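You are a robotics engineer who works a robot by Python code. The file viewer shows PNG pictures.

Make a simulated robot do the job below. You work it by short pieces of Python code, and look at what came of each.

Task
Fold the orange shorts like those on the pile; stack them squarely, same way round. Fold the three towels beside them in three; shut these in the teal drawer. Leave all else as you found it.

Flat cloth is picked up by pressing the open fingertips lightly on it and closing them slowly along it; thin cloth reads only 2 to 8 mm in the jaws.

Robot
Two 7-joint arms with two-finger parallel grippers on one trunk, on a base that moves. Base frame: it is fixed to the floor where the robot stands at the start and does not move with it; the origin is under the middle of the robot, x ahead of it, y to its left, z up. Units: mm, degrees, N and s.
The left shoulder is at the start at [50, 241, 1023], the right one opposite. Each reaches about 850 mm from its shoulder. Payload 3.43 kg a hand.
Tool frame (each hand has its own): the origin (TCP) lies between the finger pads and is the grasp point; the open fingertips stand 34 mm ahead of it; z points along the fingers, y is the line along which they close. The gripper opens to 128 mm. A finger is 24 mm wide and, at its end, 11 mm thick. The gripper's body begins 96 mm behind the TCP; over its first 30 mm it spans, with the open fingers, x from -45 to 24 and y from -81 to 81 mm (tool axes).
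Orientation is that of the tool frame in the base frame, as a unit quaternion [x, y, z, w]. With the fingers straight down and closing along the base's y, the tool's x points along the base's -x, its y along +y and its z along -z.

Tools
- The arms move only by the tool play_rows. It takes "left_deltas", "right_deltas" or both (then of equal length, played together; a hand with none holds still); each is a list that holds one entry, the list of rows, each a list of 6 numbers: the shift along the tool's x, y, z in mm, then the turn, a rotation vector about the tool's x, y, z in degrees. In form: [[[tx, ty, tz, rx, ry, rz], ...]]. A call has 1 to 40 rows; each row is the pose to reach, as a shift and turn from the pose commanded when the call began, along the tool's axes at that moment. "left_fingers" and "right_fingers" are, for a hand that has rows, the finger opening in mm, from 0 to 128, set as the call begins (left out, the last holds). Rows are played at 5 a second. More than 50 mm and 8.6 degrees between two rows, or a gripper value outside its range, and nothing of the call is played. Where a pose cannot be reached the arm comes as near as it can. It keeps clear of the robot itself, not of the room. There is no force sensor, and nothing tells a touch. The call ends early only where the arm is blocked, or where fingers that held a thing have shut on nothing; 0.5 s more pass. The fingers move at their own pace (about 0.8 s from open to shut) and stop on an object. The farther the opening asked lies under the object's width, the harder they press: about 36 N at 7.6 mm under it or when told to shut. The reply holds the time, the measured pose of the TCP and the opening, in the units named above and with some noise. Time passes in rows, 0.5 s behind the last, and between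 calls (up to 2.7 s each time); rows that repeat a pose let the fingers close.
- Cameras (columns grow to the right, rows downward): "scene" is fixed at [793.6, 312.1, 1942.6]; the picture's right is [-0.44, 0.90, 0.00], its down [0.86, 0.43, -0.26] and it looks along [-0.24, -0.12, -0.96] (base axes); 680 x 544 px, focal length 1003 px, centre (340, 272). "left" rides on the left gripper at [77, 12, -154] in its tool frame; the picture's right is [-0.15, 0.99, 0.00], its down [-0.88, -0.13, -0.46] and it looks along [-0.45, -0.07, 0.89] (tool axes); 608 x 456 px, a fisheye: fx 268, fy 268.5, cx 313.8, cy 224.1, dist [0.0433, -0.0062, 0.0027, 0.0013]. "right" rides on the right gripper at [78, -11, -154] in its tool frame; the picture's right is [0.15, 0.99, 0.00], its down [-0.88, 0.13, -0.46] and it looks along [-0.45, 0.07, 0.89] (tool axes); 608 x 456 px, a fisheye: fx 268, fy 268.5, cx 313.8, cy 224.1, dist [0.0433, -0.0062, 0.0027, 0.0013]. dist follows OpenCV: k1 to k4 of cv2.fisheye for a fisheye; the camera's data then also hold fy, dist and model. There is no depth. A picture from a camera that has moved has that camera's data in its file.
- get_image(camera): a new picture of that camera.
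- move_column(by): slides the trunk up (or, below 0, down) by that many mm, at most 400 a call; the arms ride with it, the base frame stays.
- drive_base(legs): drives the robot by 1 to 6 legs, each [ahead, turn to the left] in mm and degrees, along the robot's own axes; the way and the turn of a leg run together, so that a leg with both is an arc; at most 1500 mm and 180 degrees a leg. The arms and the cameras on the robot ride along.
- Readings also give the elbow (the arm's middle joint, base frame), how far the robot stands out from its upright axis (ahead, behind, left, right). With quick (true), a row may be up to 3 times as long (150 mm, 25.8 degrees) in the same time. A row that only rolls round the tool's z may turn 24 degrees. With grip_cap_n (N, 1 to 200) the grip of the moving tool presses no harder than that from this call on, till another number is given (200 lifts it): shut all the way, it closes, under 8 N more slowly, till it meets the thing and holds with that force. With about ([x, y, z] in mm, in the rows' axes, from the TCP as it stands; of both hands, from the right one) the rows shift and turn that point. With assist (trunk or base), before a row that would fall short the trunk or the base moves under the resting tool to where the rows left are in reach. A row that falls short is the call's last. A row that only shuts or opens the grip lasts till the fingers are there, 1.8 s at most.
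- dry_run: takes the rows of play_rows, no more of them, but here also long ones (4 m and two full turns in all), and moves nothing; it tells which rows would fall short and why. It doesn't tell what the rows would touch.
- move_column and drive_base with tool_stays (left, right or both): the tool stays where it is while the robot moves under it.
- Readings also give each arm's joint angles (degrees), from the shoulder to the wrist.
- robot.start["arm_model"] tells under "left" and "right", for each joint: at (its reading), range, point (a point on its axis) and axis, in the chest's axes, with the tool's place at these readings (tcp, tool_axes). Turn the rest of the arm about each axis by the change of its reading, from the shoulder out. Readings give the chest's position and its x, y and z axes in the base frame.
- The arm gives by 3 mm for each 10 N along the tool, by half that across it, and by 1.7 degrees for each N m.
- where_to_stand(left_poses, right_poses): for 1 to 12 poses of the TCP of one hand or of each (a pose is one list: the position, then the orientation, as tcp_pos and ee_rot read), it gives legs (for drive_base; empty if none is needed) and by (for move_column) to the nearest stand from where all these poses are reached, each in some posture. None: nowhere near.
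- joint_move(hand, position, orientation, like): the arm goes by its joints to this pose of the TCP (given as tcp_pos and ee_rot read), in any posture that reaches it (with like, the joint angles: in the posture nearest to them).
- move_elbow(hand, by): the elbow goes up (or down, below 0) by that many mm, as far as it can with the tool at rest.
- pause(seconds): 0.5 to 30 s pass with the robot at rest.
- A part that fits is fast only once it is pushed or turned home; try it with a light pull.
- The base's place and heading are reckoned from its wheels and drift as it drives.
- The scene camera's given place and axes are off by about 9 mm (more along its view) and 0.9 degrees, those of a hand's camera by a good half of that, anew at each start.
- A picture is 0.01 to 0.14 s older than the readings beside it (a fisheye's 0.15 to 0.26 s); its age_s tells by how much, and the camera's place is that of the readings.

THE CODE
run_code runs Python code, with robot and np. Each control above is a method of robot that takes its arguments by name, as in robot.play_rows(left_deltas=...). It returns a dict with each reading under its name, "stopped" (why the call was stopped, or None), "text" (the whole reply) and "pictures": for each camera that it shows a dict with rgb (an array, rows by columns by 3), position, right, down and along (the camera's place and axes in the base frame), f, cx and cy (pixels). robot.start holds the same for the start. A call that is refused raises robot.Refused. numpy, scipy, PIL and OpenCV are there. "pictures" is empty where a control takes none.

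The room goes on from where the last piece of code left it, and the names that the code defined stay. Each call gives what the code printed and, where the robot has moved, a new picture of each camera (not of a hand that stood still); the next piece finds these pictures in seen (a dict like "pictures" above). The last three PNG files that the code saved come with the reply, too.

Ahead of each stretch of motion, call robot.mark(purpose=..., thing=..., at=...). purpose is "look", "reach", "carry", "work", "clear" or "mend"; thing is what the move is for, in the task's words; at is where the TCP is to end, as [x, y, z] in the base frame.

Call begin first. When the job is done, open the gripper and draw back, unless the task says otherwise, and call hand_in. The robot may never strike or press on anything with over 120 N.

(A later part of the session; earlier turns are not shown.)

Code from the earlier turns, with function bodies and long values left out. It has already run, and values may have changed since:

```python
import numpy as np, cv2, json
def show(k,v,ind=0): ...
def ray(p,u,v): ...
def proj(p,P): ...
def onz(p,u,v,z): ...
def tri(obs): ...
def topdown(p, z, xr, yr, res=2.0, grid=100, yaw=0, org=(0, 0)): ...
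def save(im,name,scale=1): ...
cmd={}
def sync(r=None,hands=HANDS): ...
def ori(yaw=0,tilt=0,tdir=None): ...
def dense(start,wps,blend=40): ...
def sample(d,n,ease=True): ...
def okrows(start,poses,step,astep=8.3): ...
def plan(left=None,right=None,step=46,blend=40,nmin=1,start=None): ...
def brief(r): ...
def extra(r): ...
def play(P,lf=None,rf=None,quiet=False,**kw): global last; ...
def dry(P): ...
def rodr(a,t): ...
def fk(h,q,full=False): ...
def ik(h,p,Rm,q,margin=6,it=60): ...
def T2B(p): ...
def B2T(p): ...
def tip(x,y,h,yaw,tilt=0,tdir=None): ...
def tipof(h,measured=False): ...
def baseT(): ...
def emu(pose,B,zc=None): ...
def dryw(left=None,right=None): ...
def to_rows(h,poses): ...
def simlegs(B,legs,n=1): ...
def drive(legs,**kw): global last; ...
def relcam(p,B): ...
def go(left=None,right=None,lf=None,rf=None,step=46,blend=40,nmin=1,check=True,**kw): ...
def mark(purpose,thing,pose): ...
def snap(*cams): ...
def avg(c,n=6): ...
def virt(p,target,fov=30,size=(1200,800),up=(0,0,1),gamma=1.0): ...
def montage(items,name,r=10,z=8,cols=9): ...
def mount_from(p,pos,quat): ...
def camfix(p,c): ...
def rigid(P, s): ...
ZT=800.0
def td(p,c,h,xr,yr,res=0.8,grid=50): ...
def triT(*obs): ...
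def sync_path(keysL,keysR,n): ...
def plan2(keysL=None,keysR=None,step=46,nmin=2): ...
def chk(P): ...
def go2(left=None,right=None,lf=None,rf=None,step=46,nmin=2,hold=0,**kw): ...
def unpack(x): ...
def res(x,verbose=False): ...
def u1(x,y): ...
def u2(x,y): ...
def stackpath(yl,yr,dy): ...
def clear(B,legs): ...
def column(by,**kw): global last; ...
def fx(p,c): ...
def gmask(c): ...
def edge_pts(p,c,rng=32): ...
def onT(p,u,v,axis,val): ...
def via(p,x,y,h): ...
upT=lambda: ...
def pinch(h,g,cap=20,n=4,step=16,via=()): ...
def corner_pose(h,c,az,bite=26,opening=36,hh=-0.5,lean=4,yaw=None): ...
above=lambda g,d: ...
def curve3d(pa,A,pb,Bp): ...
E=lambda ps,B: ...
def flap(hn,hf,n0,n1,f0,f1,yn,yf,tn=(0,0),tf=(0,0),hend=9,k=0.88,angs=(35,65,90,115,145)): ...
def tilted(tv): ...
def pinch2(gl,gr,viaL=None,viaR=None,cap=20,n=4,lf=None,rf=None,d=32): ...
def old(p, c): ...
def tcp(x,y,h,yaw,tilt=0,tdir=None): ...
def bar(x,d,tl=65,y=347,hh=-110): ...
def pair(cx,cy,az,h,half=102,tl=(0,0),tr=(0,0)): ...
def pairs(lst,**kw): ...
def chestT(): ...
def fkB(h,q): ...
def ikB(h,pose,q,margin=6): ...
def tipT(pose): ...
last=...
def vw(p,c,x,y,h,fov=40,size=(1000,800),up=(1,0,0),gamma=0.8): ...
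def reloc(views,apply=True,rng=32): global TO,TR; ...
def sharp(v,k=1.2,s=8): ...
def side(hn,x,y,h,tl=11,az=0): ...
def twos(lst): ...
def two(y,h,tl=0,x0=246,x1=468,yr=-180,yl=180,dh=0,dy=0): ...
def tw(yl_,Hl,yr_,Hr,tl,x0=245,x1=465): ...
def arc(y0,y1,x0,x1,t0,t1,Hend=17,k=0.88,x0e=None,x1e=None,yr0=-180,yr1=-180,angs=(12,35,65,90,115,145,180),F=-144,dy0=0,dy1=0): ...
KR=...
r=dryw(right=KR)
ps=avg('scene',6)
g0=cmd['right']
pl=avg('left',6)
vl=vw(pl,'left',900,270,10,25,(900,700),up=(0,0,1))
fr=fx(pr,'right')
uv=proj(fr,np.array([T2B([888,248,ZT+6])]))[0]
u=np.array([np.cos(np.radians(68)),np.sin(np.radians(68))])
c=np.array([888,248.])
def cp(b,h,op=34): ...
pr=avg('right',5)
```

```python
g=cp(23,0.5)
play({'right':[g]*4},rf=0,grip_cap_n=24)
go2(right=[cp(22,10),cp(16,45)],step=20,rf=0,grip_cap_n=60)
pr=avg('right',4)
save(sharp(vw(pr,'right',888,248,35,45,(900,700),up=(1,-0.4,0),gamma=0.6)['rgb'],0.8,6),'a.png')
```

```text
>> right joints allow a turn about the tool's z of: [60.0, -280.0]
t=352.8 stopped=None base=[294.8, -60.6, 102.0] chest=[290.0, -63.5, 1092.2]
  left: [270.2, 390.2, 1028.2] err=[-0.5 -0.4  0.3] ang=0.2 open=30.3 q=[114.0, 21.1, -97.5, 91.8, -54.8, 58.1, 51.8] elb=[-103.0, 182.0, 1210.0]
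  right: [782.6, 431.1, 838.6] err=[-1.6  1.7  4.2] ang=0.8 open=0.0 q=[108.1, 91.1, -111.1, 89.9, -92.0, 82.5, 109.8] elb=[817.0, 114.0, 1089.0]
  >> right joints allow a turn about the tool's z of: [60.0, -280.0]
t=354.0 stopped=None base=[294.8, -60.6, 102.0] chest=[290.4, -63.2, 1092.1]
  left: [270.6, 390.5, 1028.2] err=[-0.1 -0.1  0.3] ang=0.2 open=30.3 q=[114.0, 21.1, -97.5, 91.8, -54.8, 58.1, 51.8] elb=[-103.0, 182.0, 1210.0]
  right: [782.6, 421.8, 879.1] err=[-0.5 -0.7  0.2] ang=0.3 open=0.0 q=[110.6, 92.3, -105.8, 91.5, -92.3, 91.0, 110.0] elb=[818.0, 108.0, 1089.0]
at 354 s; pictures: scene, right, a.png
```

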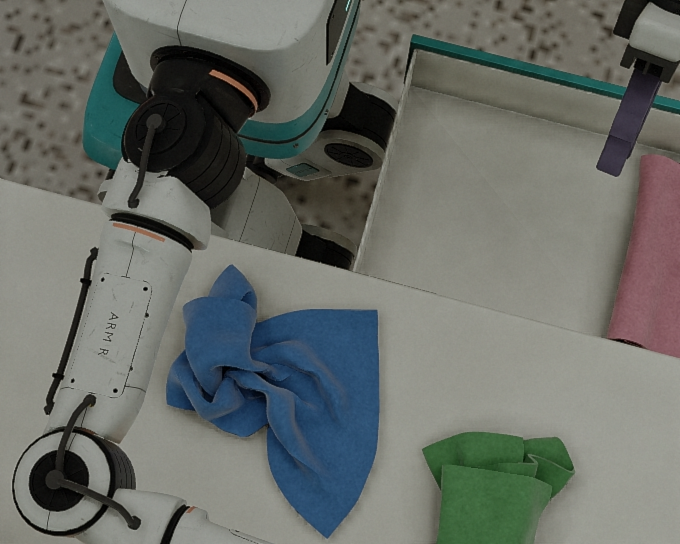

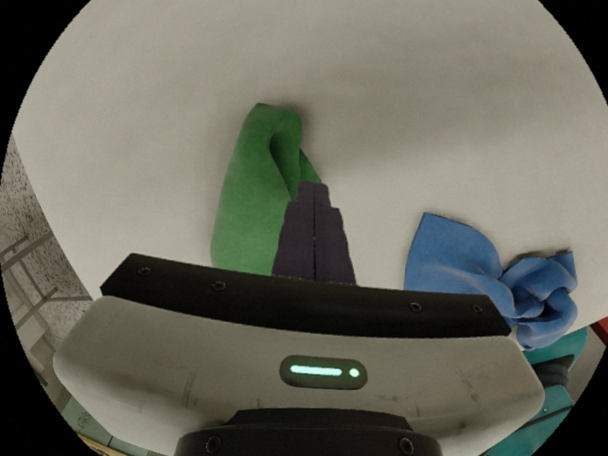

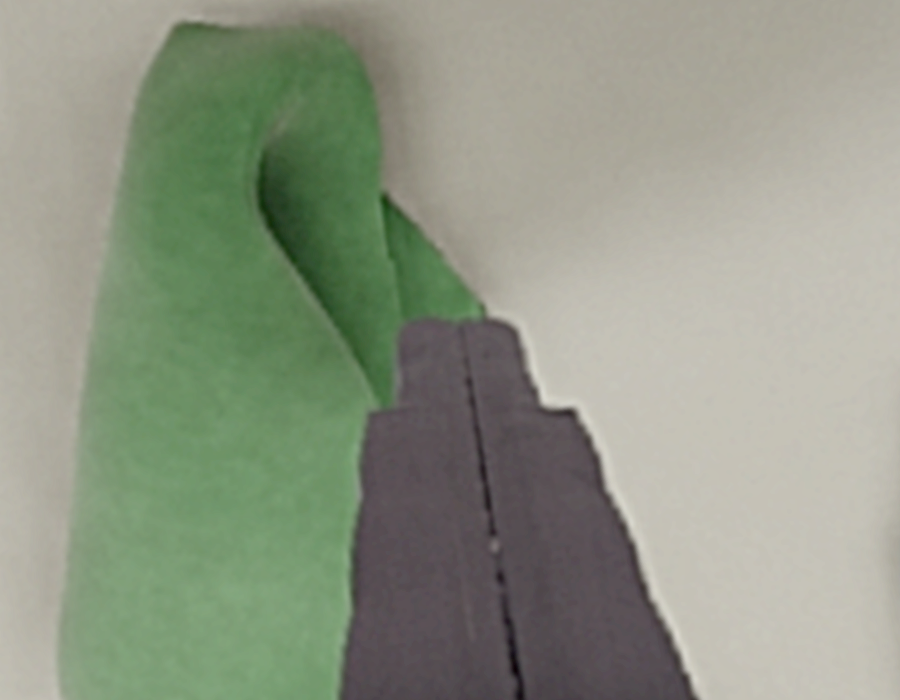

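```python
mark('mend','green towel',cp(22,0))
play({'right':[cp(14,40),cp(12,34)]},rf=36,quiet=True)
pr=avg('right',8)
save(td(pr,'right',2,(840,960),(190,320),0.14,10),'a.png')
```

```text
>> right joints allow a turn about the tool's z of: [60.0, -280.0]
at 355 s; pictures: scene, right, a.png
```

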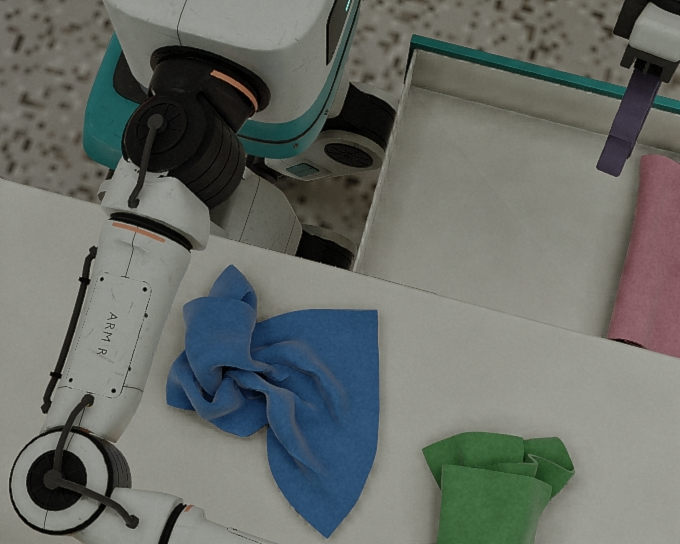

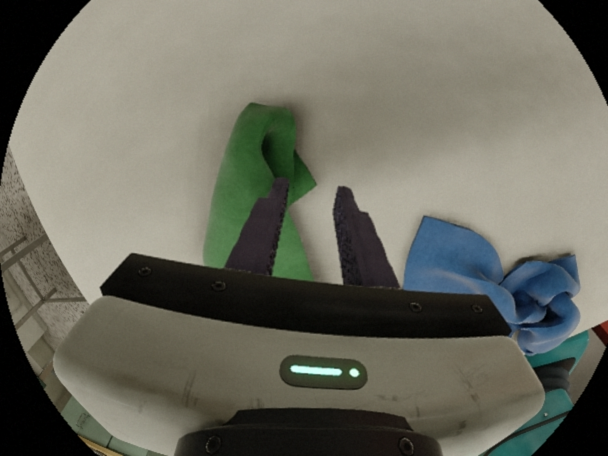

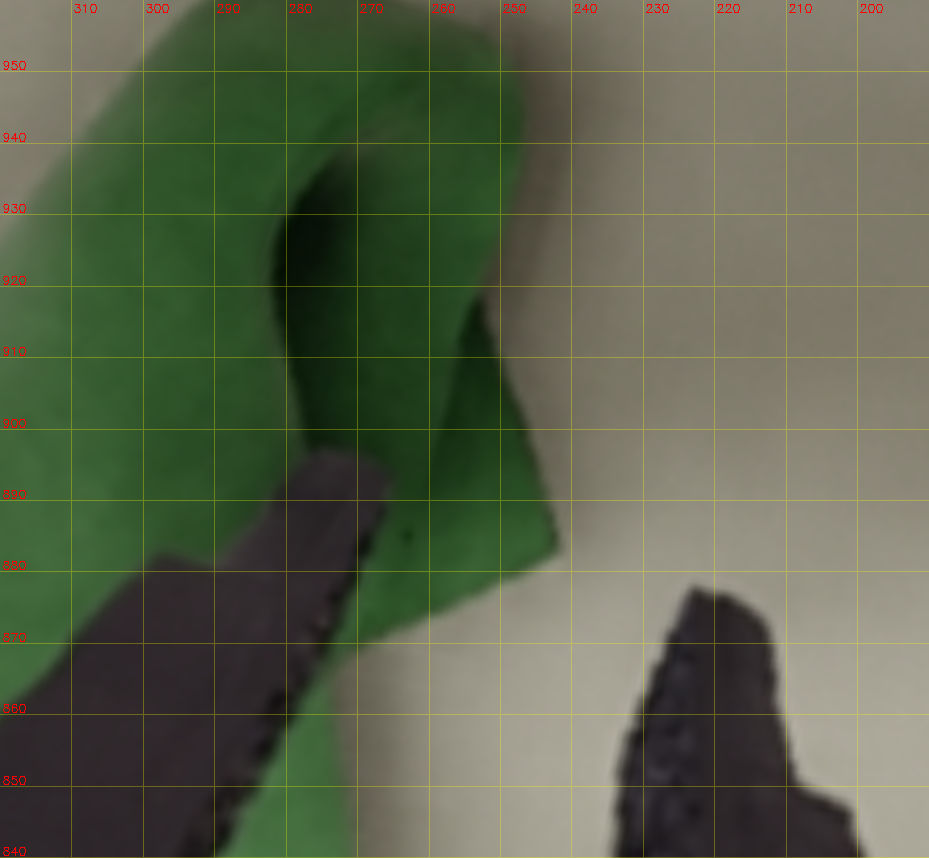

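```python
c=np.array([883,242.])
def cp(b,h,op=36,lean=5,az=68): 
    u=np.array([np.cos(np.radians(az)),np.sin(np.radians(az))]); m=c+(b-op/2)*u; return tip(m[0],m[1],h,az-270,lean,az)
play({'right':[cp(7,18,lean=1),cp(7,4,lean=0),cp(7,-0.5,lean=0),cp(-8,-0.5,lean=0),cp(-26,-0.5,lean=0),cp(-42,-0.5,lean=0),cp(-40,14,lean=2),cp(-32,28,lean=4)]},quiet=True)
pr=avg('right',8)
save(td(pr,'right',2,(820,960),(150,310),0.16,10),'a.png')
```

```text
>> right joints allow a turn about the tool's z of: [50.0, -280.0]
at 357 s; pictures: scene, right, a.png
```

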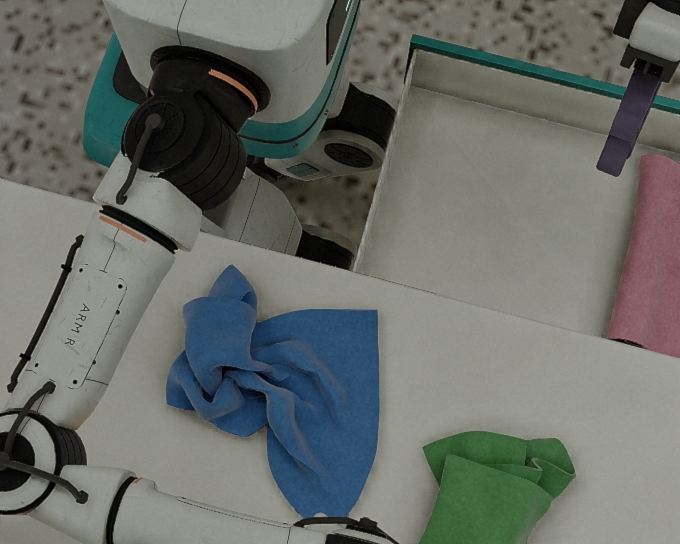

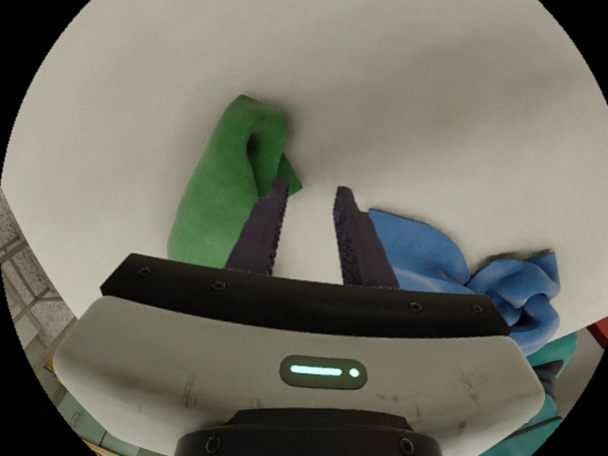

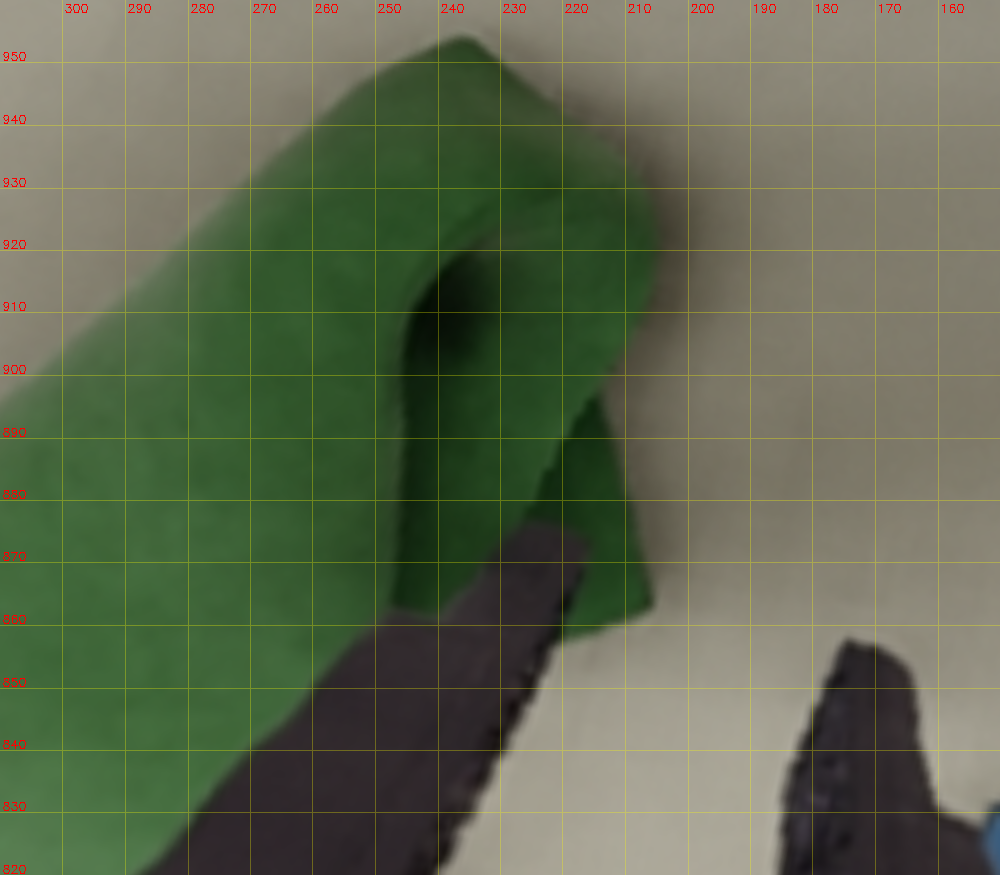

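```python
c=np.array([863,205.])
g=cp(25,0.5,op=32,lean=10.5,az=76)
go2(right=[above(g,24),g],rf=32,step=13,quiet=True)
print('press err',np.array(last['right_tcp_pos'])-cmd['right'][0])
pr=avg('right',4)
save(sharp(vw(pr,'right',866,212,3,40,(900,700),up=(1,-0.25,0),gamma=0.6)['rgb'],0.8,6),'a.png')
play({'right':[g]*4},rf=0,grip_cap_n=26)
pr=avg('right',4)
save(sharp(vw(pr,'right',866,212,3,40,(900,700),up=(1,-0.25,0),gamma=0.6)['rgb'],0.8,6),'b.png')
```

```text
>> right joints allow a turn about the tool's z of: [60.0, -270.0]
press err [-1.   0.5  4.5]
  >> right joints allow a turn about the tool's z of: [60.0, -270.0]
t=361.8 stopped=None base=[294.8, -60.6, 102.0] chest=[289.8, -63.7, 1092.1]
  left: [270.1, 390.0, 1028.3] err=[-0.6 -0.6  0.4] ang=0.2 open=30.3 q=[114.0, 21.1, -97.5, 91.8, -54.8, 58.1, 51.8] elb=[-103.0, 182.0, 1210.0]
  right: [768.4, 382.0, 837.7] err=[-0.6  0.9  3.8] ang=0.4 open=2.6 q=[109.0, 105.1, -108.9, 107.0, -97.6, 80.5, 105.5] elb=[825.0, 43.0, 1066.0]
at 362 s; pictures: scene, right, a.png, b.png
```

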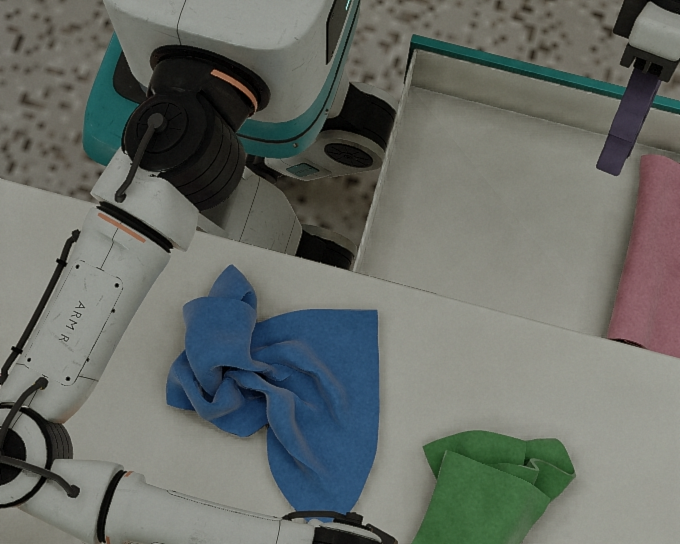

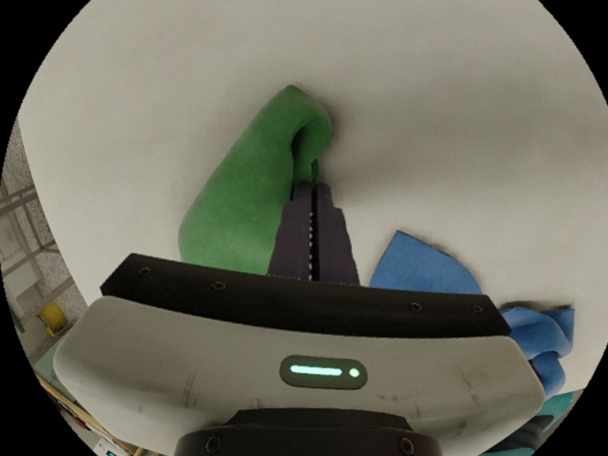

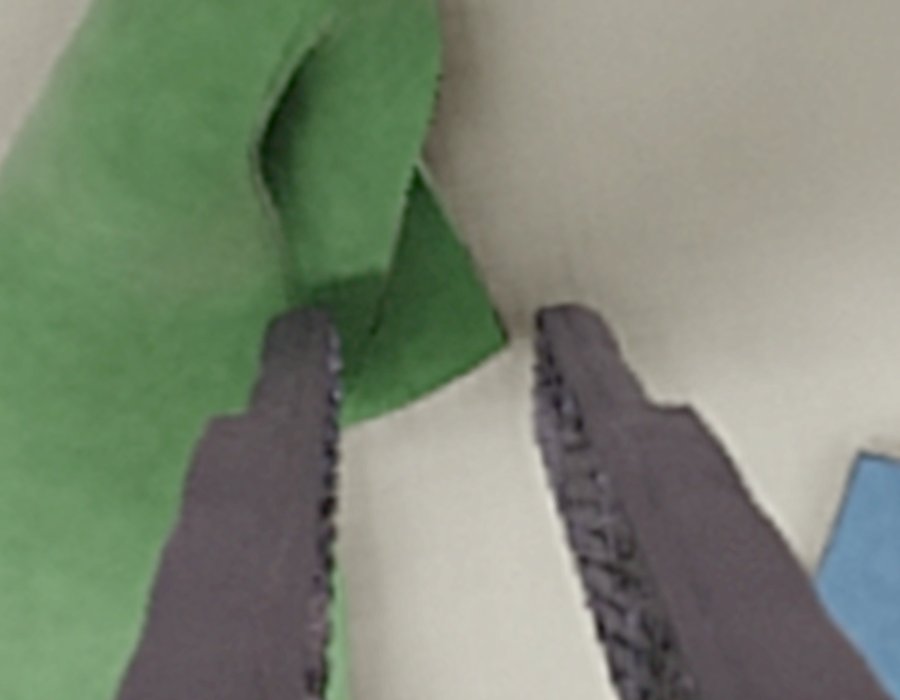

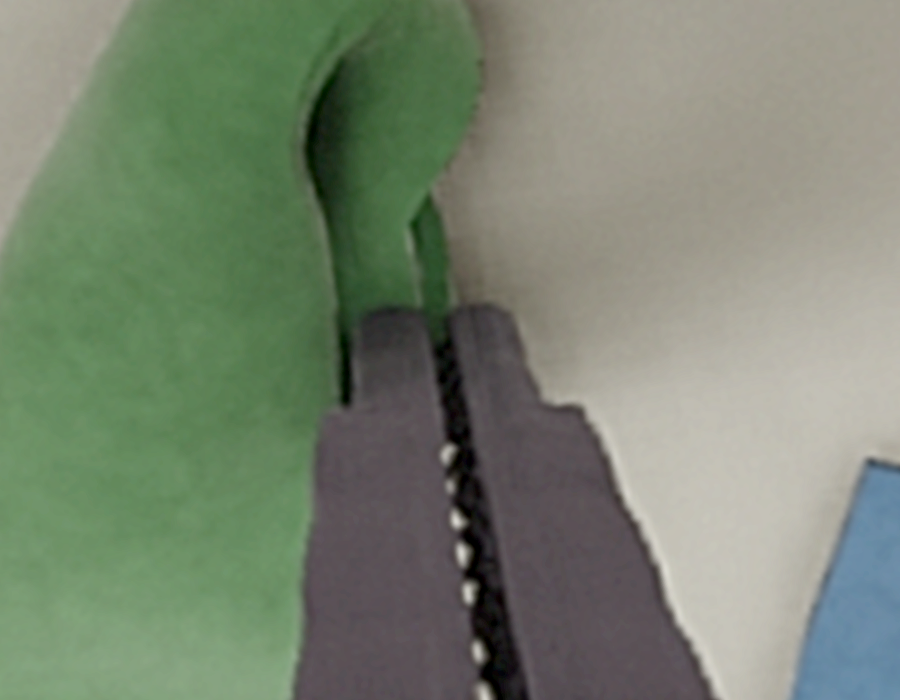

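```python
KR=[tip(864,210,25,-194,10,76),tip(850,235,150,-185,16,72),tip(795,310,340,-165,30,70),tip(730,380,520,-150,46,68)]
KL=[tip(400,330,200,255,35,0),tip(400,330,205,262,38,0),tip(400,330,215,272,44,0),tip(400,330,225,280,50,0)]
r=dryw(KL,KR); assert 'every row' in r['text']
mark('work','green towel',KR[-1])
go2(right=KR[:1],step=14,rf=0,grip_cap_n=60,quiet=True)
go2(KL[1:],KR[1:],step=40,hold=3)
pl=avg('left',8); pr=avg('right',4); ps=avg('scene',4)
save(sharp(vw(pl,'left',735,390,250,70,(900,1300),up=(0,0,1),gamma=0.7)['rgb'],0.8,6),'a.png')
```

```text
every row is in reach
  >> right joints allow a turn about the tool's z of: [60.0, -270.0]
  >> left joints allow a turn about the tool's z of: [250.0, -160.0]
  >> right joints allow a turn about the tool's z of: [100.0, -240.0]
t=366.7 stopped=None base=[294.8, -60.6, 102.0] chest=[290.4, -63.2, 1092.0]
  left: [263.9, 389.1, 1046.6] err=[-0.5  0.  -0.3] ang=0.2 open=30.3 q=[110.5, 30.7, -96.9, 98.9, -49.0, 45.3, 69.2] elb=[-148.0, 161.0, 1187.0]
  right: [595.7, 494.0, 1344.3] err=[-0.3 -0.4  0.7] ang=0.2 open=2.3 q=[145.3, 49.2, -87.6, 74.5, -100.0, 108.4, 75.0] elb=[707.0, 202.0, 1271.0]
at 367 s; pictures: scene, right, left, a.png
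```

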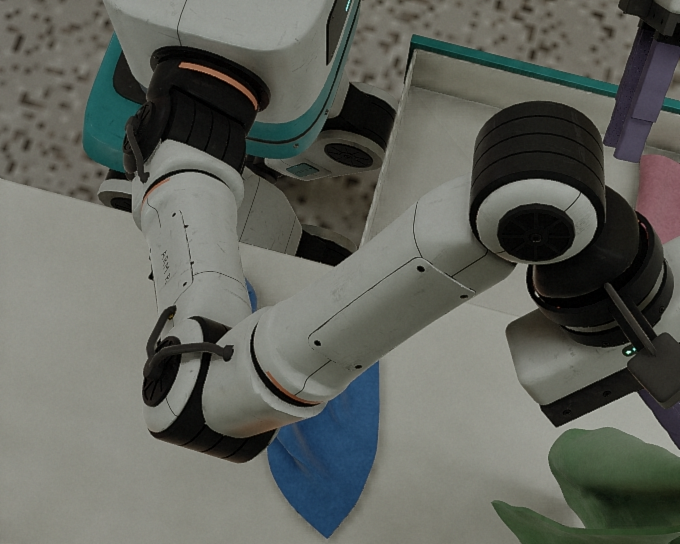

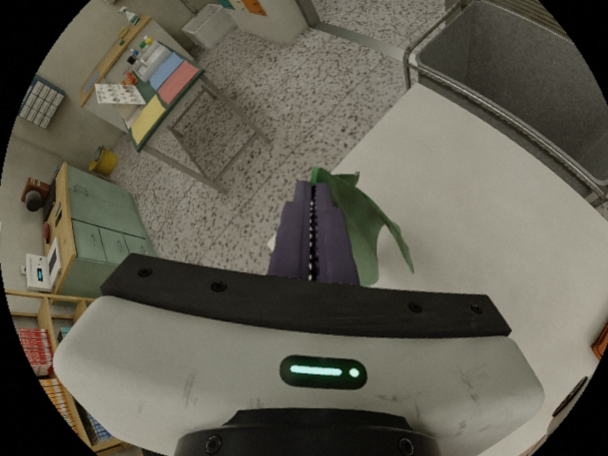

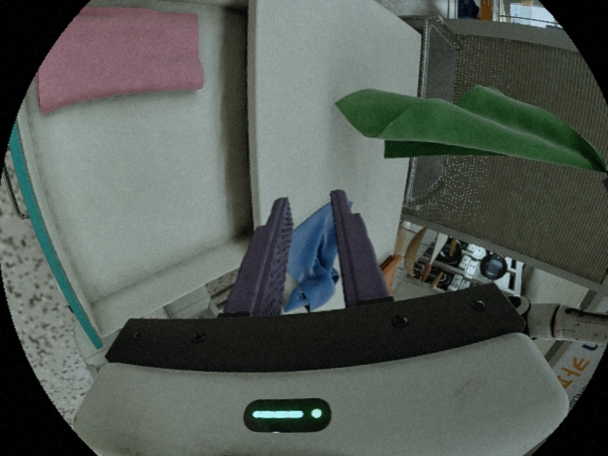

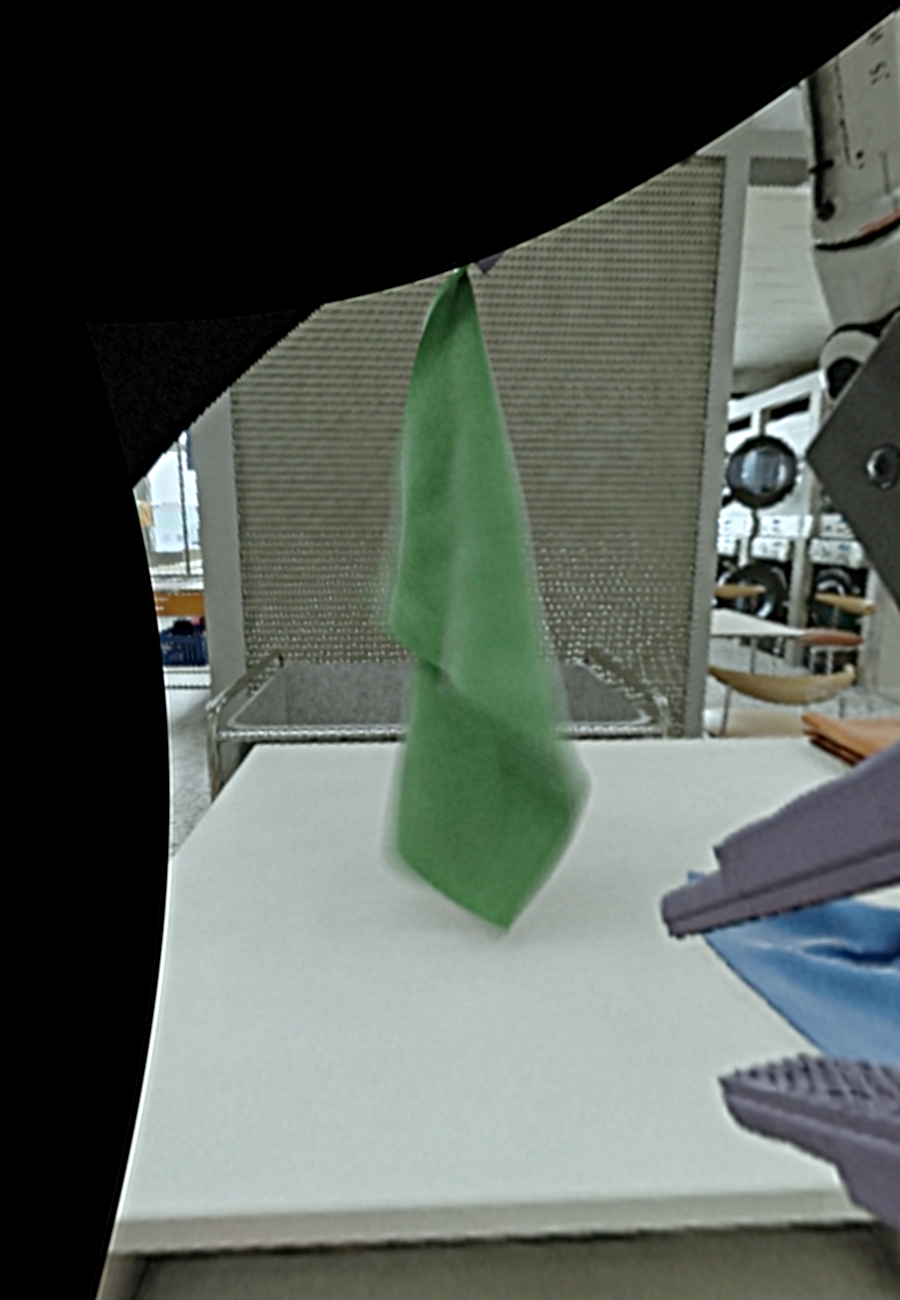

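```python
for i in range(3): p=snap()
pl=avg('left',3); pr=avg('right',3); ps=avg('scene',3)
vL=vw(pl,'left',735,390,250,60,(800,1300),up=(0,0,1),gamma=0.7); vR=vw(pr,'right',745,390,200,50,(900,900),up=(1,0,0),gamma=0.7)
save(sharp(vL['rgb'],0.8,6),'a.png'); save(sharp(vR['rgb'],0.8,6),'b.png'); save(ps['rgb'][380:544,440:680],'c.png',4)
```

```text
at 371 s; pictures: a.png, b.png, c.png
```

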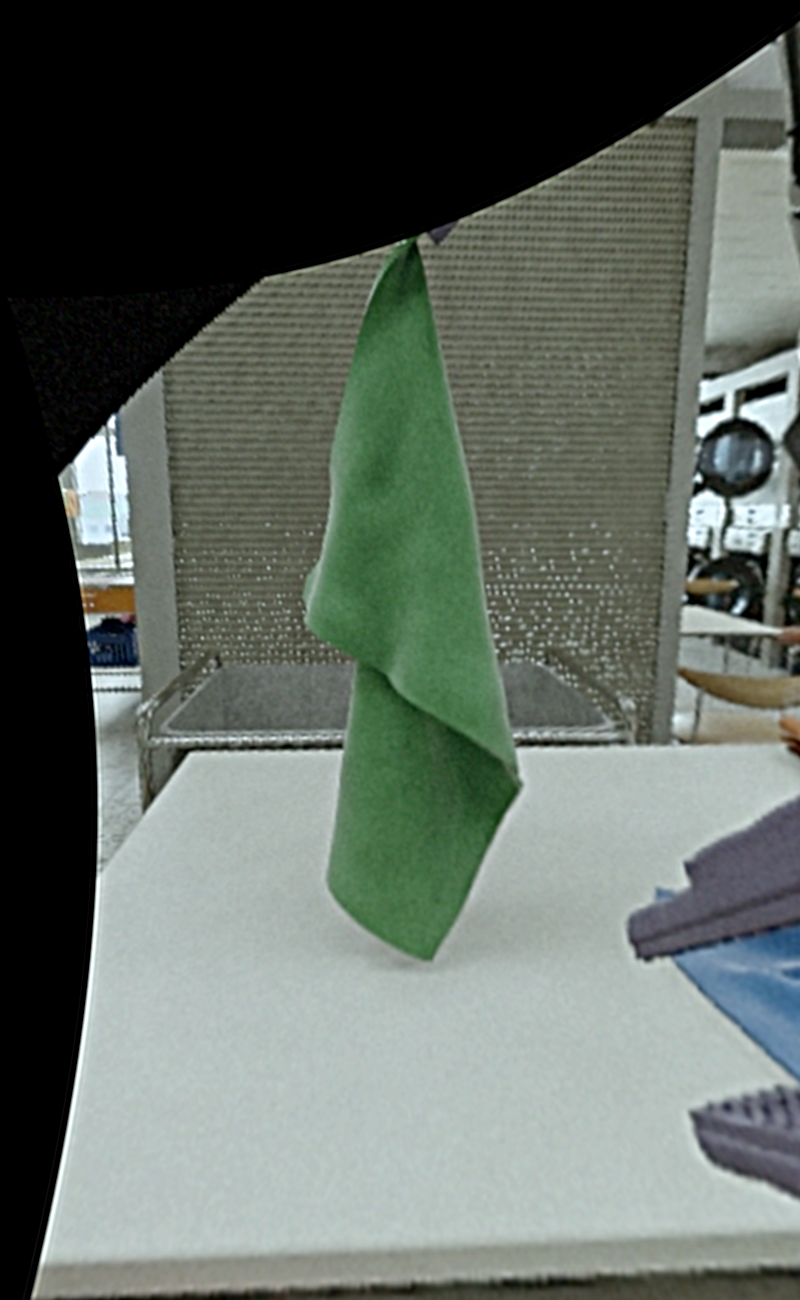

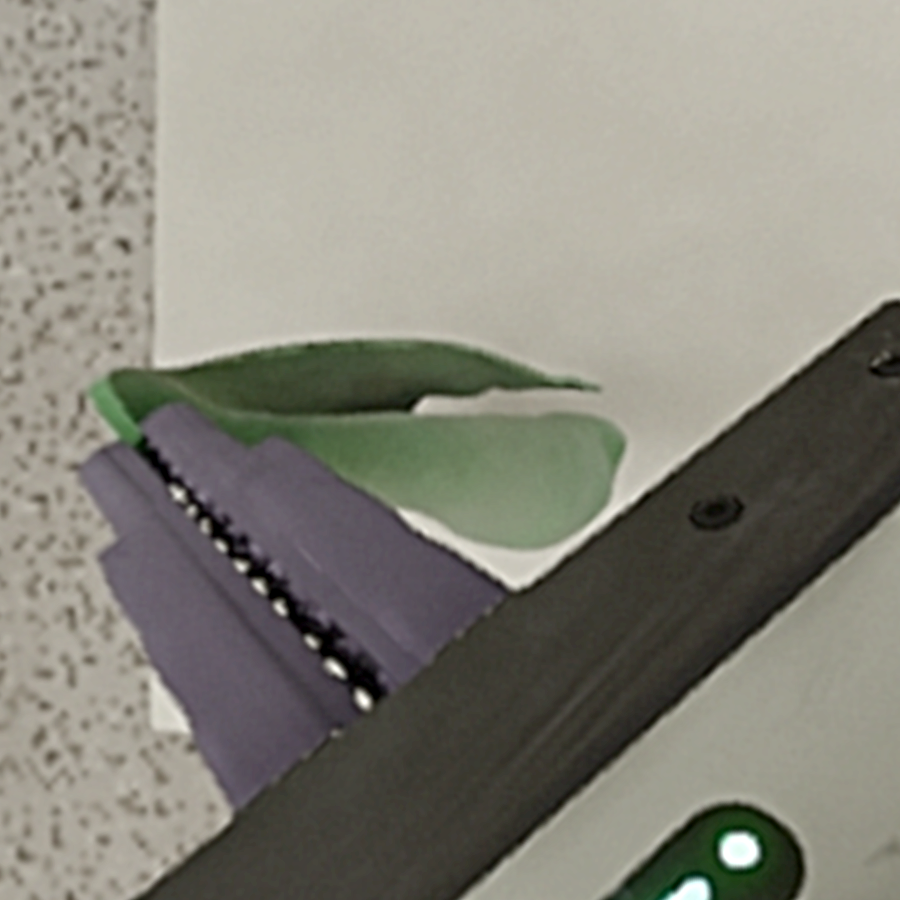

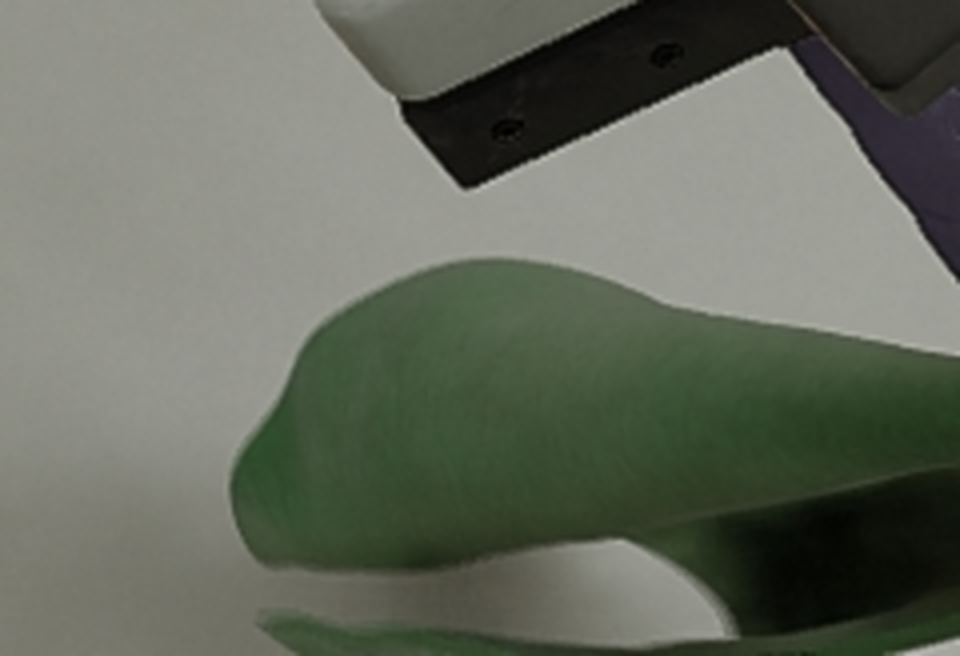

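```python
KR=[tip(640,365,522,-110,42,95),tip(545,345,520,-65,40,125)]
KL=[tip(360,330,235,230,58,0),tip(325,335,250,180,70,0)]
r=dryw(KL+[tip(450,335,250,180,72,0)],KR+KR[-1:])
ql=np.array(last['left_joint angles']); qr=np.array(last['right_joint angles'])
for a,b in zip(KL+[tip(450,335,250,180,72,0)],KR+KR[-1:]):
    ql,e=ikB('left',a,ql); qr,e2=ikB('right',b,qr); print(ql.round(0),round(e,1),qr.round(0),round(e2,1))
```

```text
every row is in reach
[ 97.  41. -83. 104. -53.  48.  16.] 0.0 [144.  48. -81.  73. -84. 107.  48.] 0.0
[ 79.  48. -67. 106. -50.  49. -44.] 0.1 [138.  44. -74.  69. -69. 106.  16.] 0.1
[ 84.  30. -75. 100. -61.  36. -33.] 0.0 [138.  44. -74.  69. -69. 106.  16.] 0.1
at 373 s; pictures: scene
```

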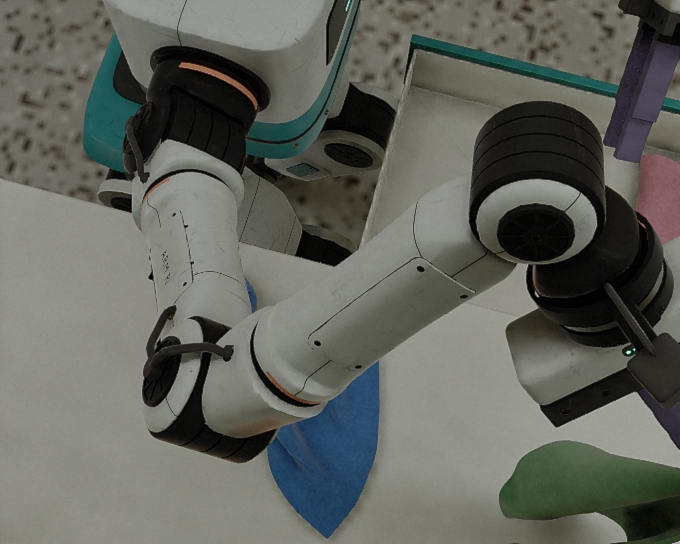

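```python
KR=[tip(640,365,525,-110,42,100),tip(545,345,525,-65,40,140)]
mark('reach','green towel',tip(460,335,255,180,70,0))
go2(KL,KR,step=36,hold=4)
for i in range(4): p=snap()
pl=avg('left',3); pr=avg('right',3); ps=avg('scene',3)
vL=vw(pl,'left',520,345,220,70,(900,1200),up=(0,0,1),gamma=0.7); vR=vw(pr,'right',520,345,250,55,(900,900),up=(1,0,0),gamma=0.7)
save(sharp(vL['rgb'],0.8,6),'a.png'); save(sharp(vR['rgb'],0.8,6),'b.png')
```

```text
>> left joints allow a turn about the tool's z of: [140.0, -280.0]
  >> right joints allow a turn about the tool's z of: [160.0, -180.0]
t=377.3 stopped=None base=[294.8, -60.6, 102.0] chest=[290.4, -63.2, 1091.8]
  left: [184.5, 375.3, 1061.8] err=[ 0.1 -0.3  0.2] ang=0.3 open=30.3 q=[78.9, 48.3, -66.2, 106.0, -50.6, 49.2, -43.7] elb=[-215.0, 103.0, 1057.0]
  right: [446.9, 432.2, 1351.2] err=[-0.1 -0.4  0.2] ang=0.2 open=2.3 q=[135.9, 41.2, -71.1, 57.9, -64.0, 110.5, 13.4] elb=[667.0, 238.0, 1273.0]
at 378 s; pictures: scene, right, left, a.png, b.png
```

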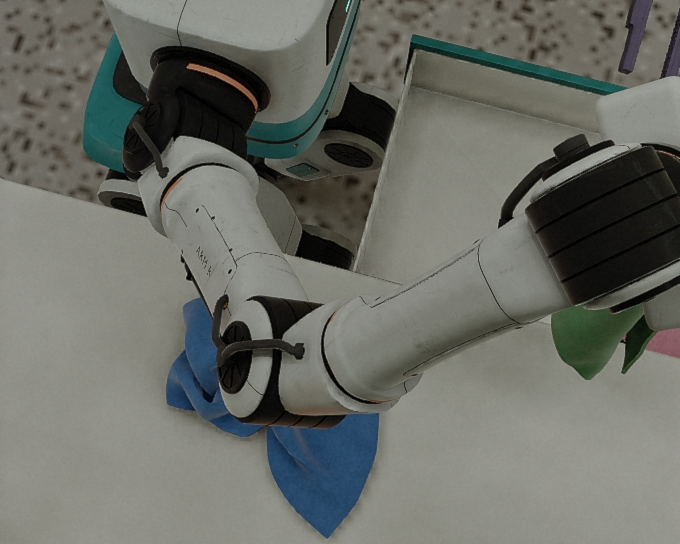

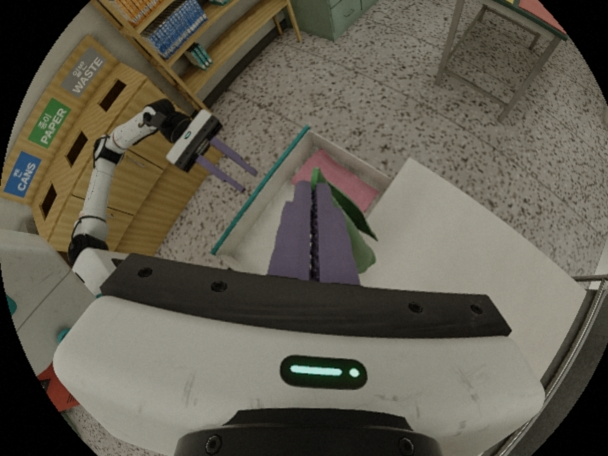

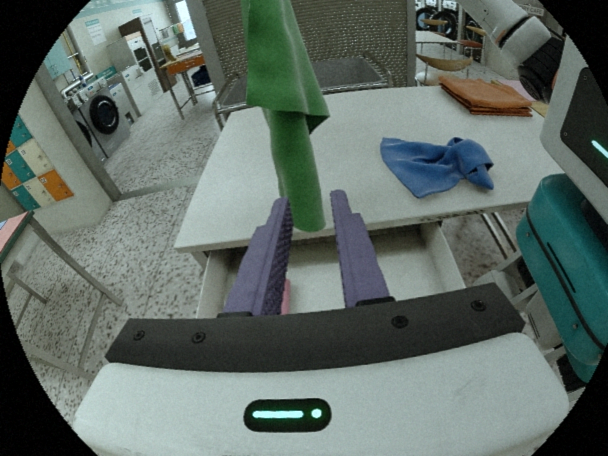

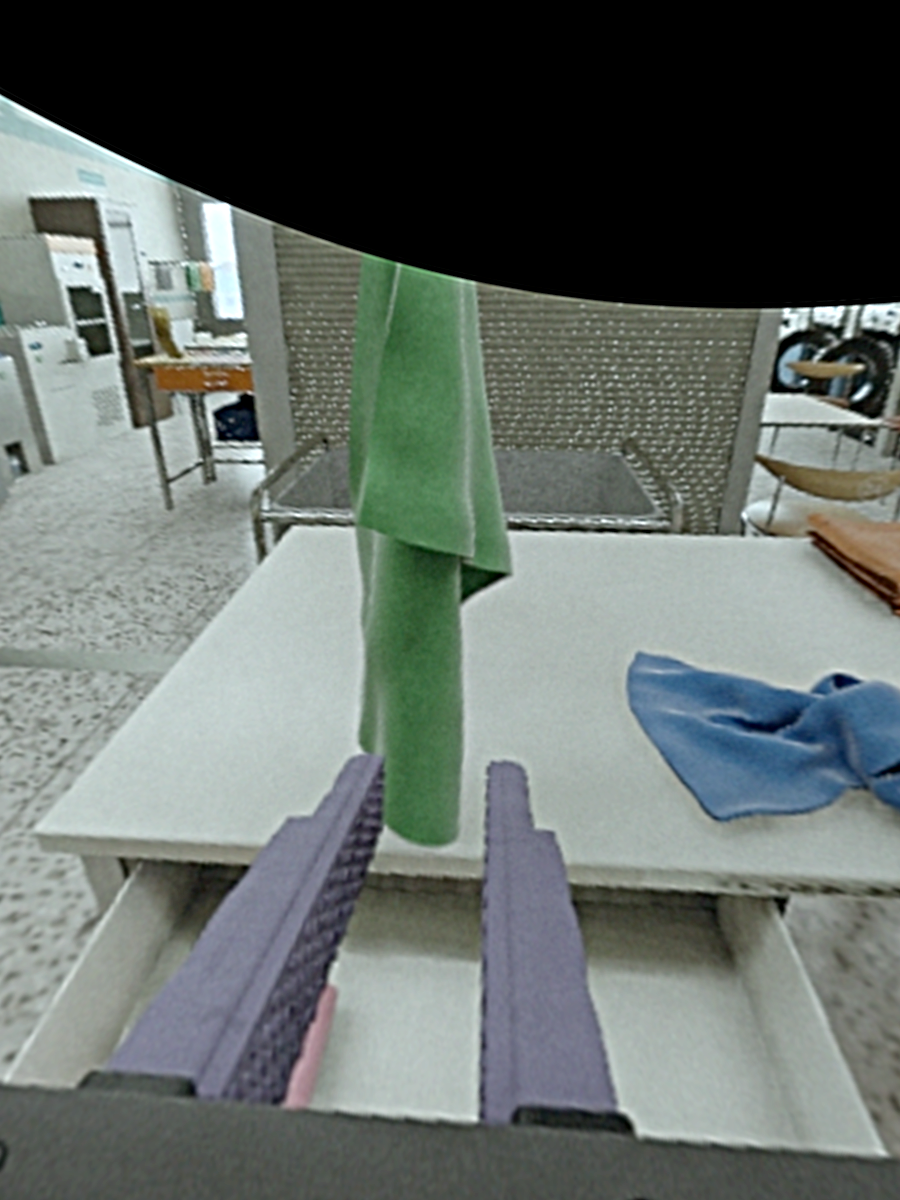

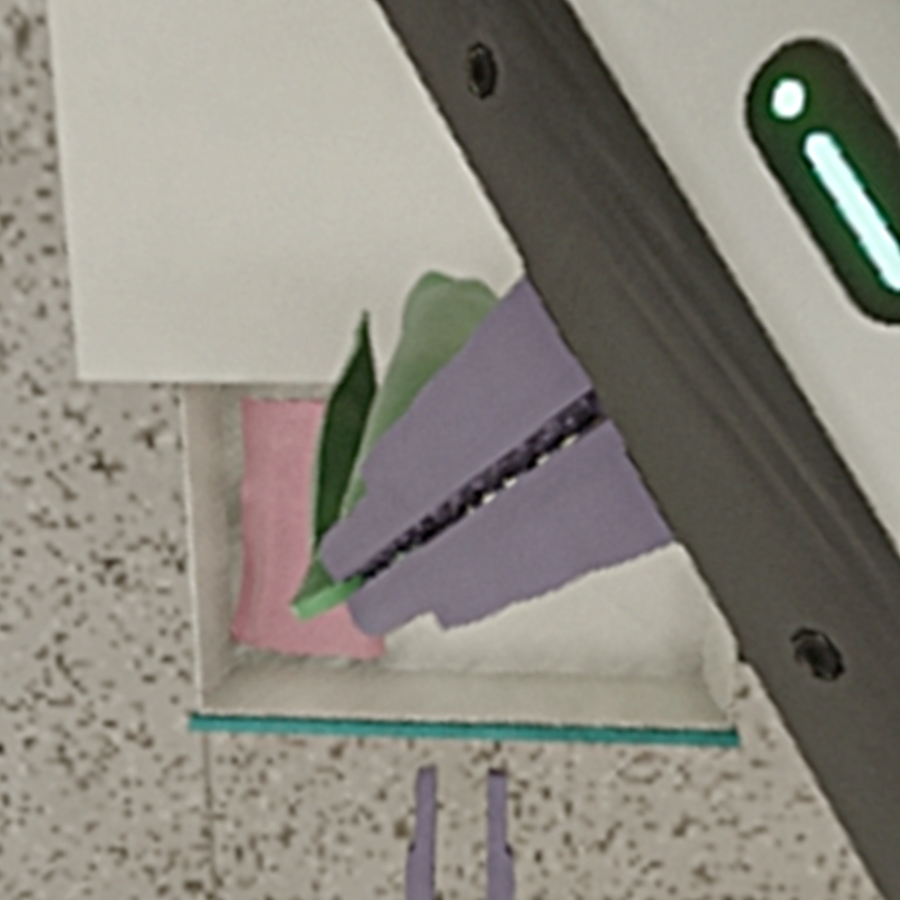

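```python
KR=[tip(490,345,500,-25,32,150),tip(470,345,450,15,22,170)]
KL=[tip(300,325,225,180,70,0),tip(290,315,195,180,70,0)]
r=dryw(KL,KR); assert 'every row' in r['text']
go2(KL,KR,step=30,hold=4)
for i in range(5): p=snap()
pl=avg('left',3); pr=avg('right',3); ps=avg('scene',3)
vL=vw(pl,'left',440,335,180,70,(900,1200),up=(0,0,1),gamma=0.7); vR=vw(pr,'right',460,345,200,55,(900,900),up=(1,0,0),gamma=0.7)
save(sharp(vL['rgb'],0.8,6),'a.png'); save(sharp(vR['rgb'],0.8,6),'b.png')
```

```text
every row is in reach
  >> left joints allow a turn about the tool's z of: [130.0, -280.0]
  >> right joints allow a turn about the tool's z of: [250.0, -100.0]
t=384.0 stopped=None base=[294.8, -60.6, 102.0] chest=[290.4, -63.1, 1092.5]
  left: [154.8, 348.1, 1007.0] err=[-0.1 -0.1  0.4] ang=0.3 open=30.3 q=[69.4, 56.4, -65.2, 111.6, -48.6, 47.6, -52.7] elb=[-235.0, 58.0, 1035.0]
  right: [367.1, 425.5, 1281.9] err=[-0.1 -0.7  0.4] ang=0.3 open=2.3 q=[136.1, 26.8, -90.8, 49.8, -49.1, 114.9, -64.6] elb=[594.0, 255.0, 1298.0]
at 385 s; pictures: scene, right, left, a.png, b.png
```

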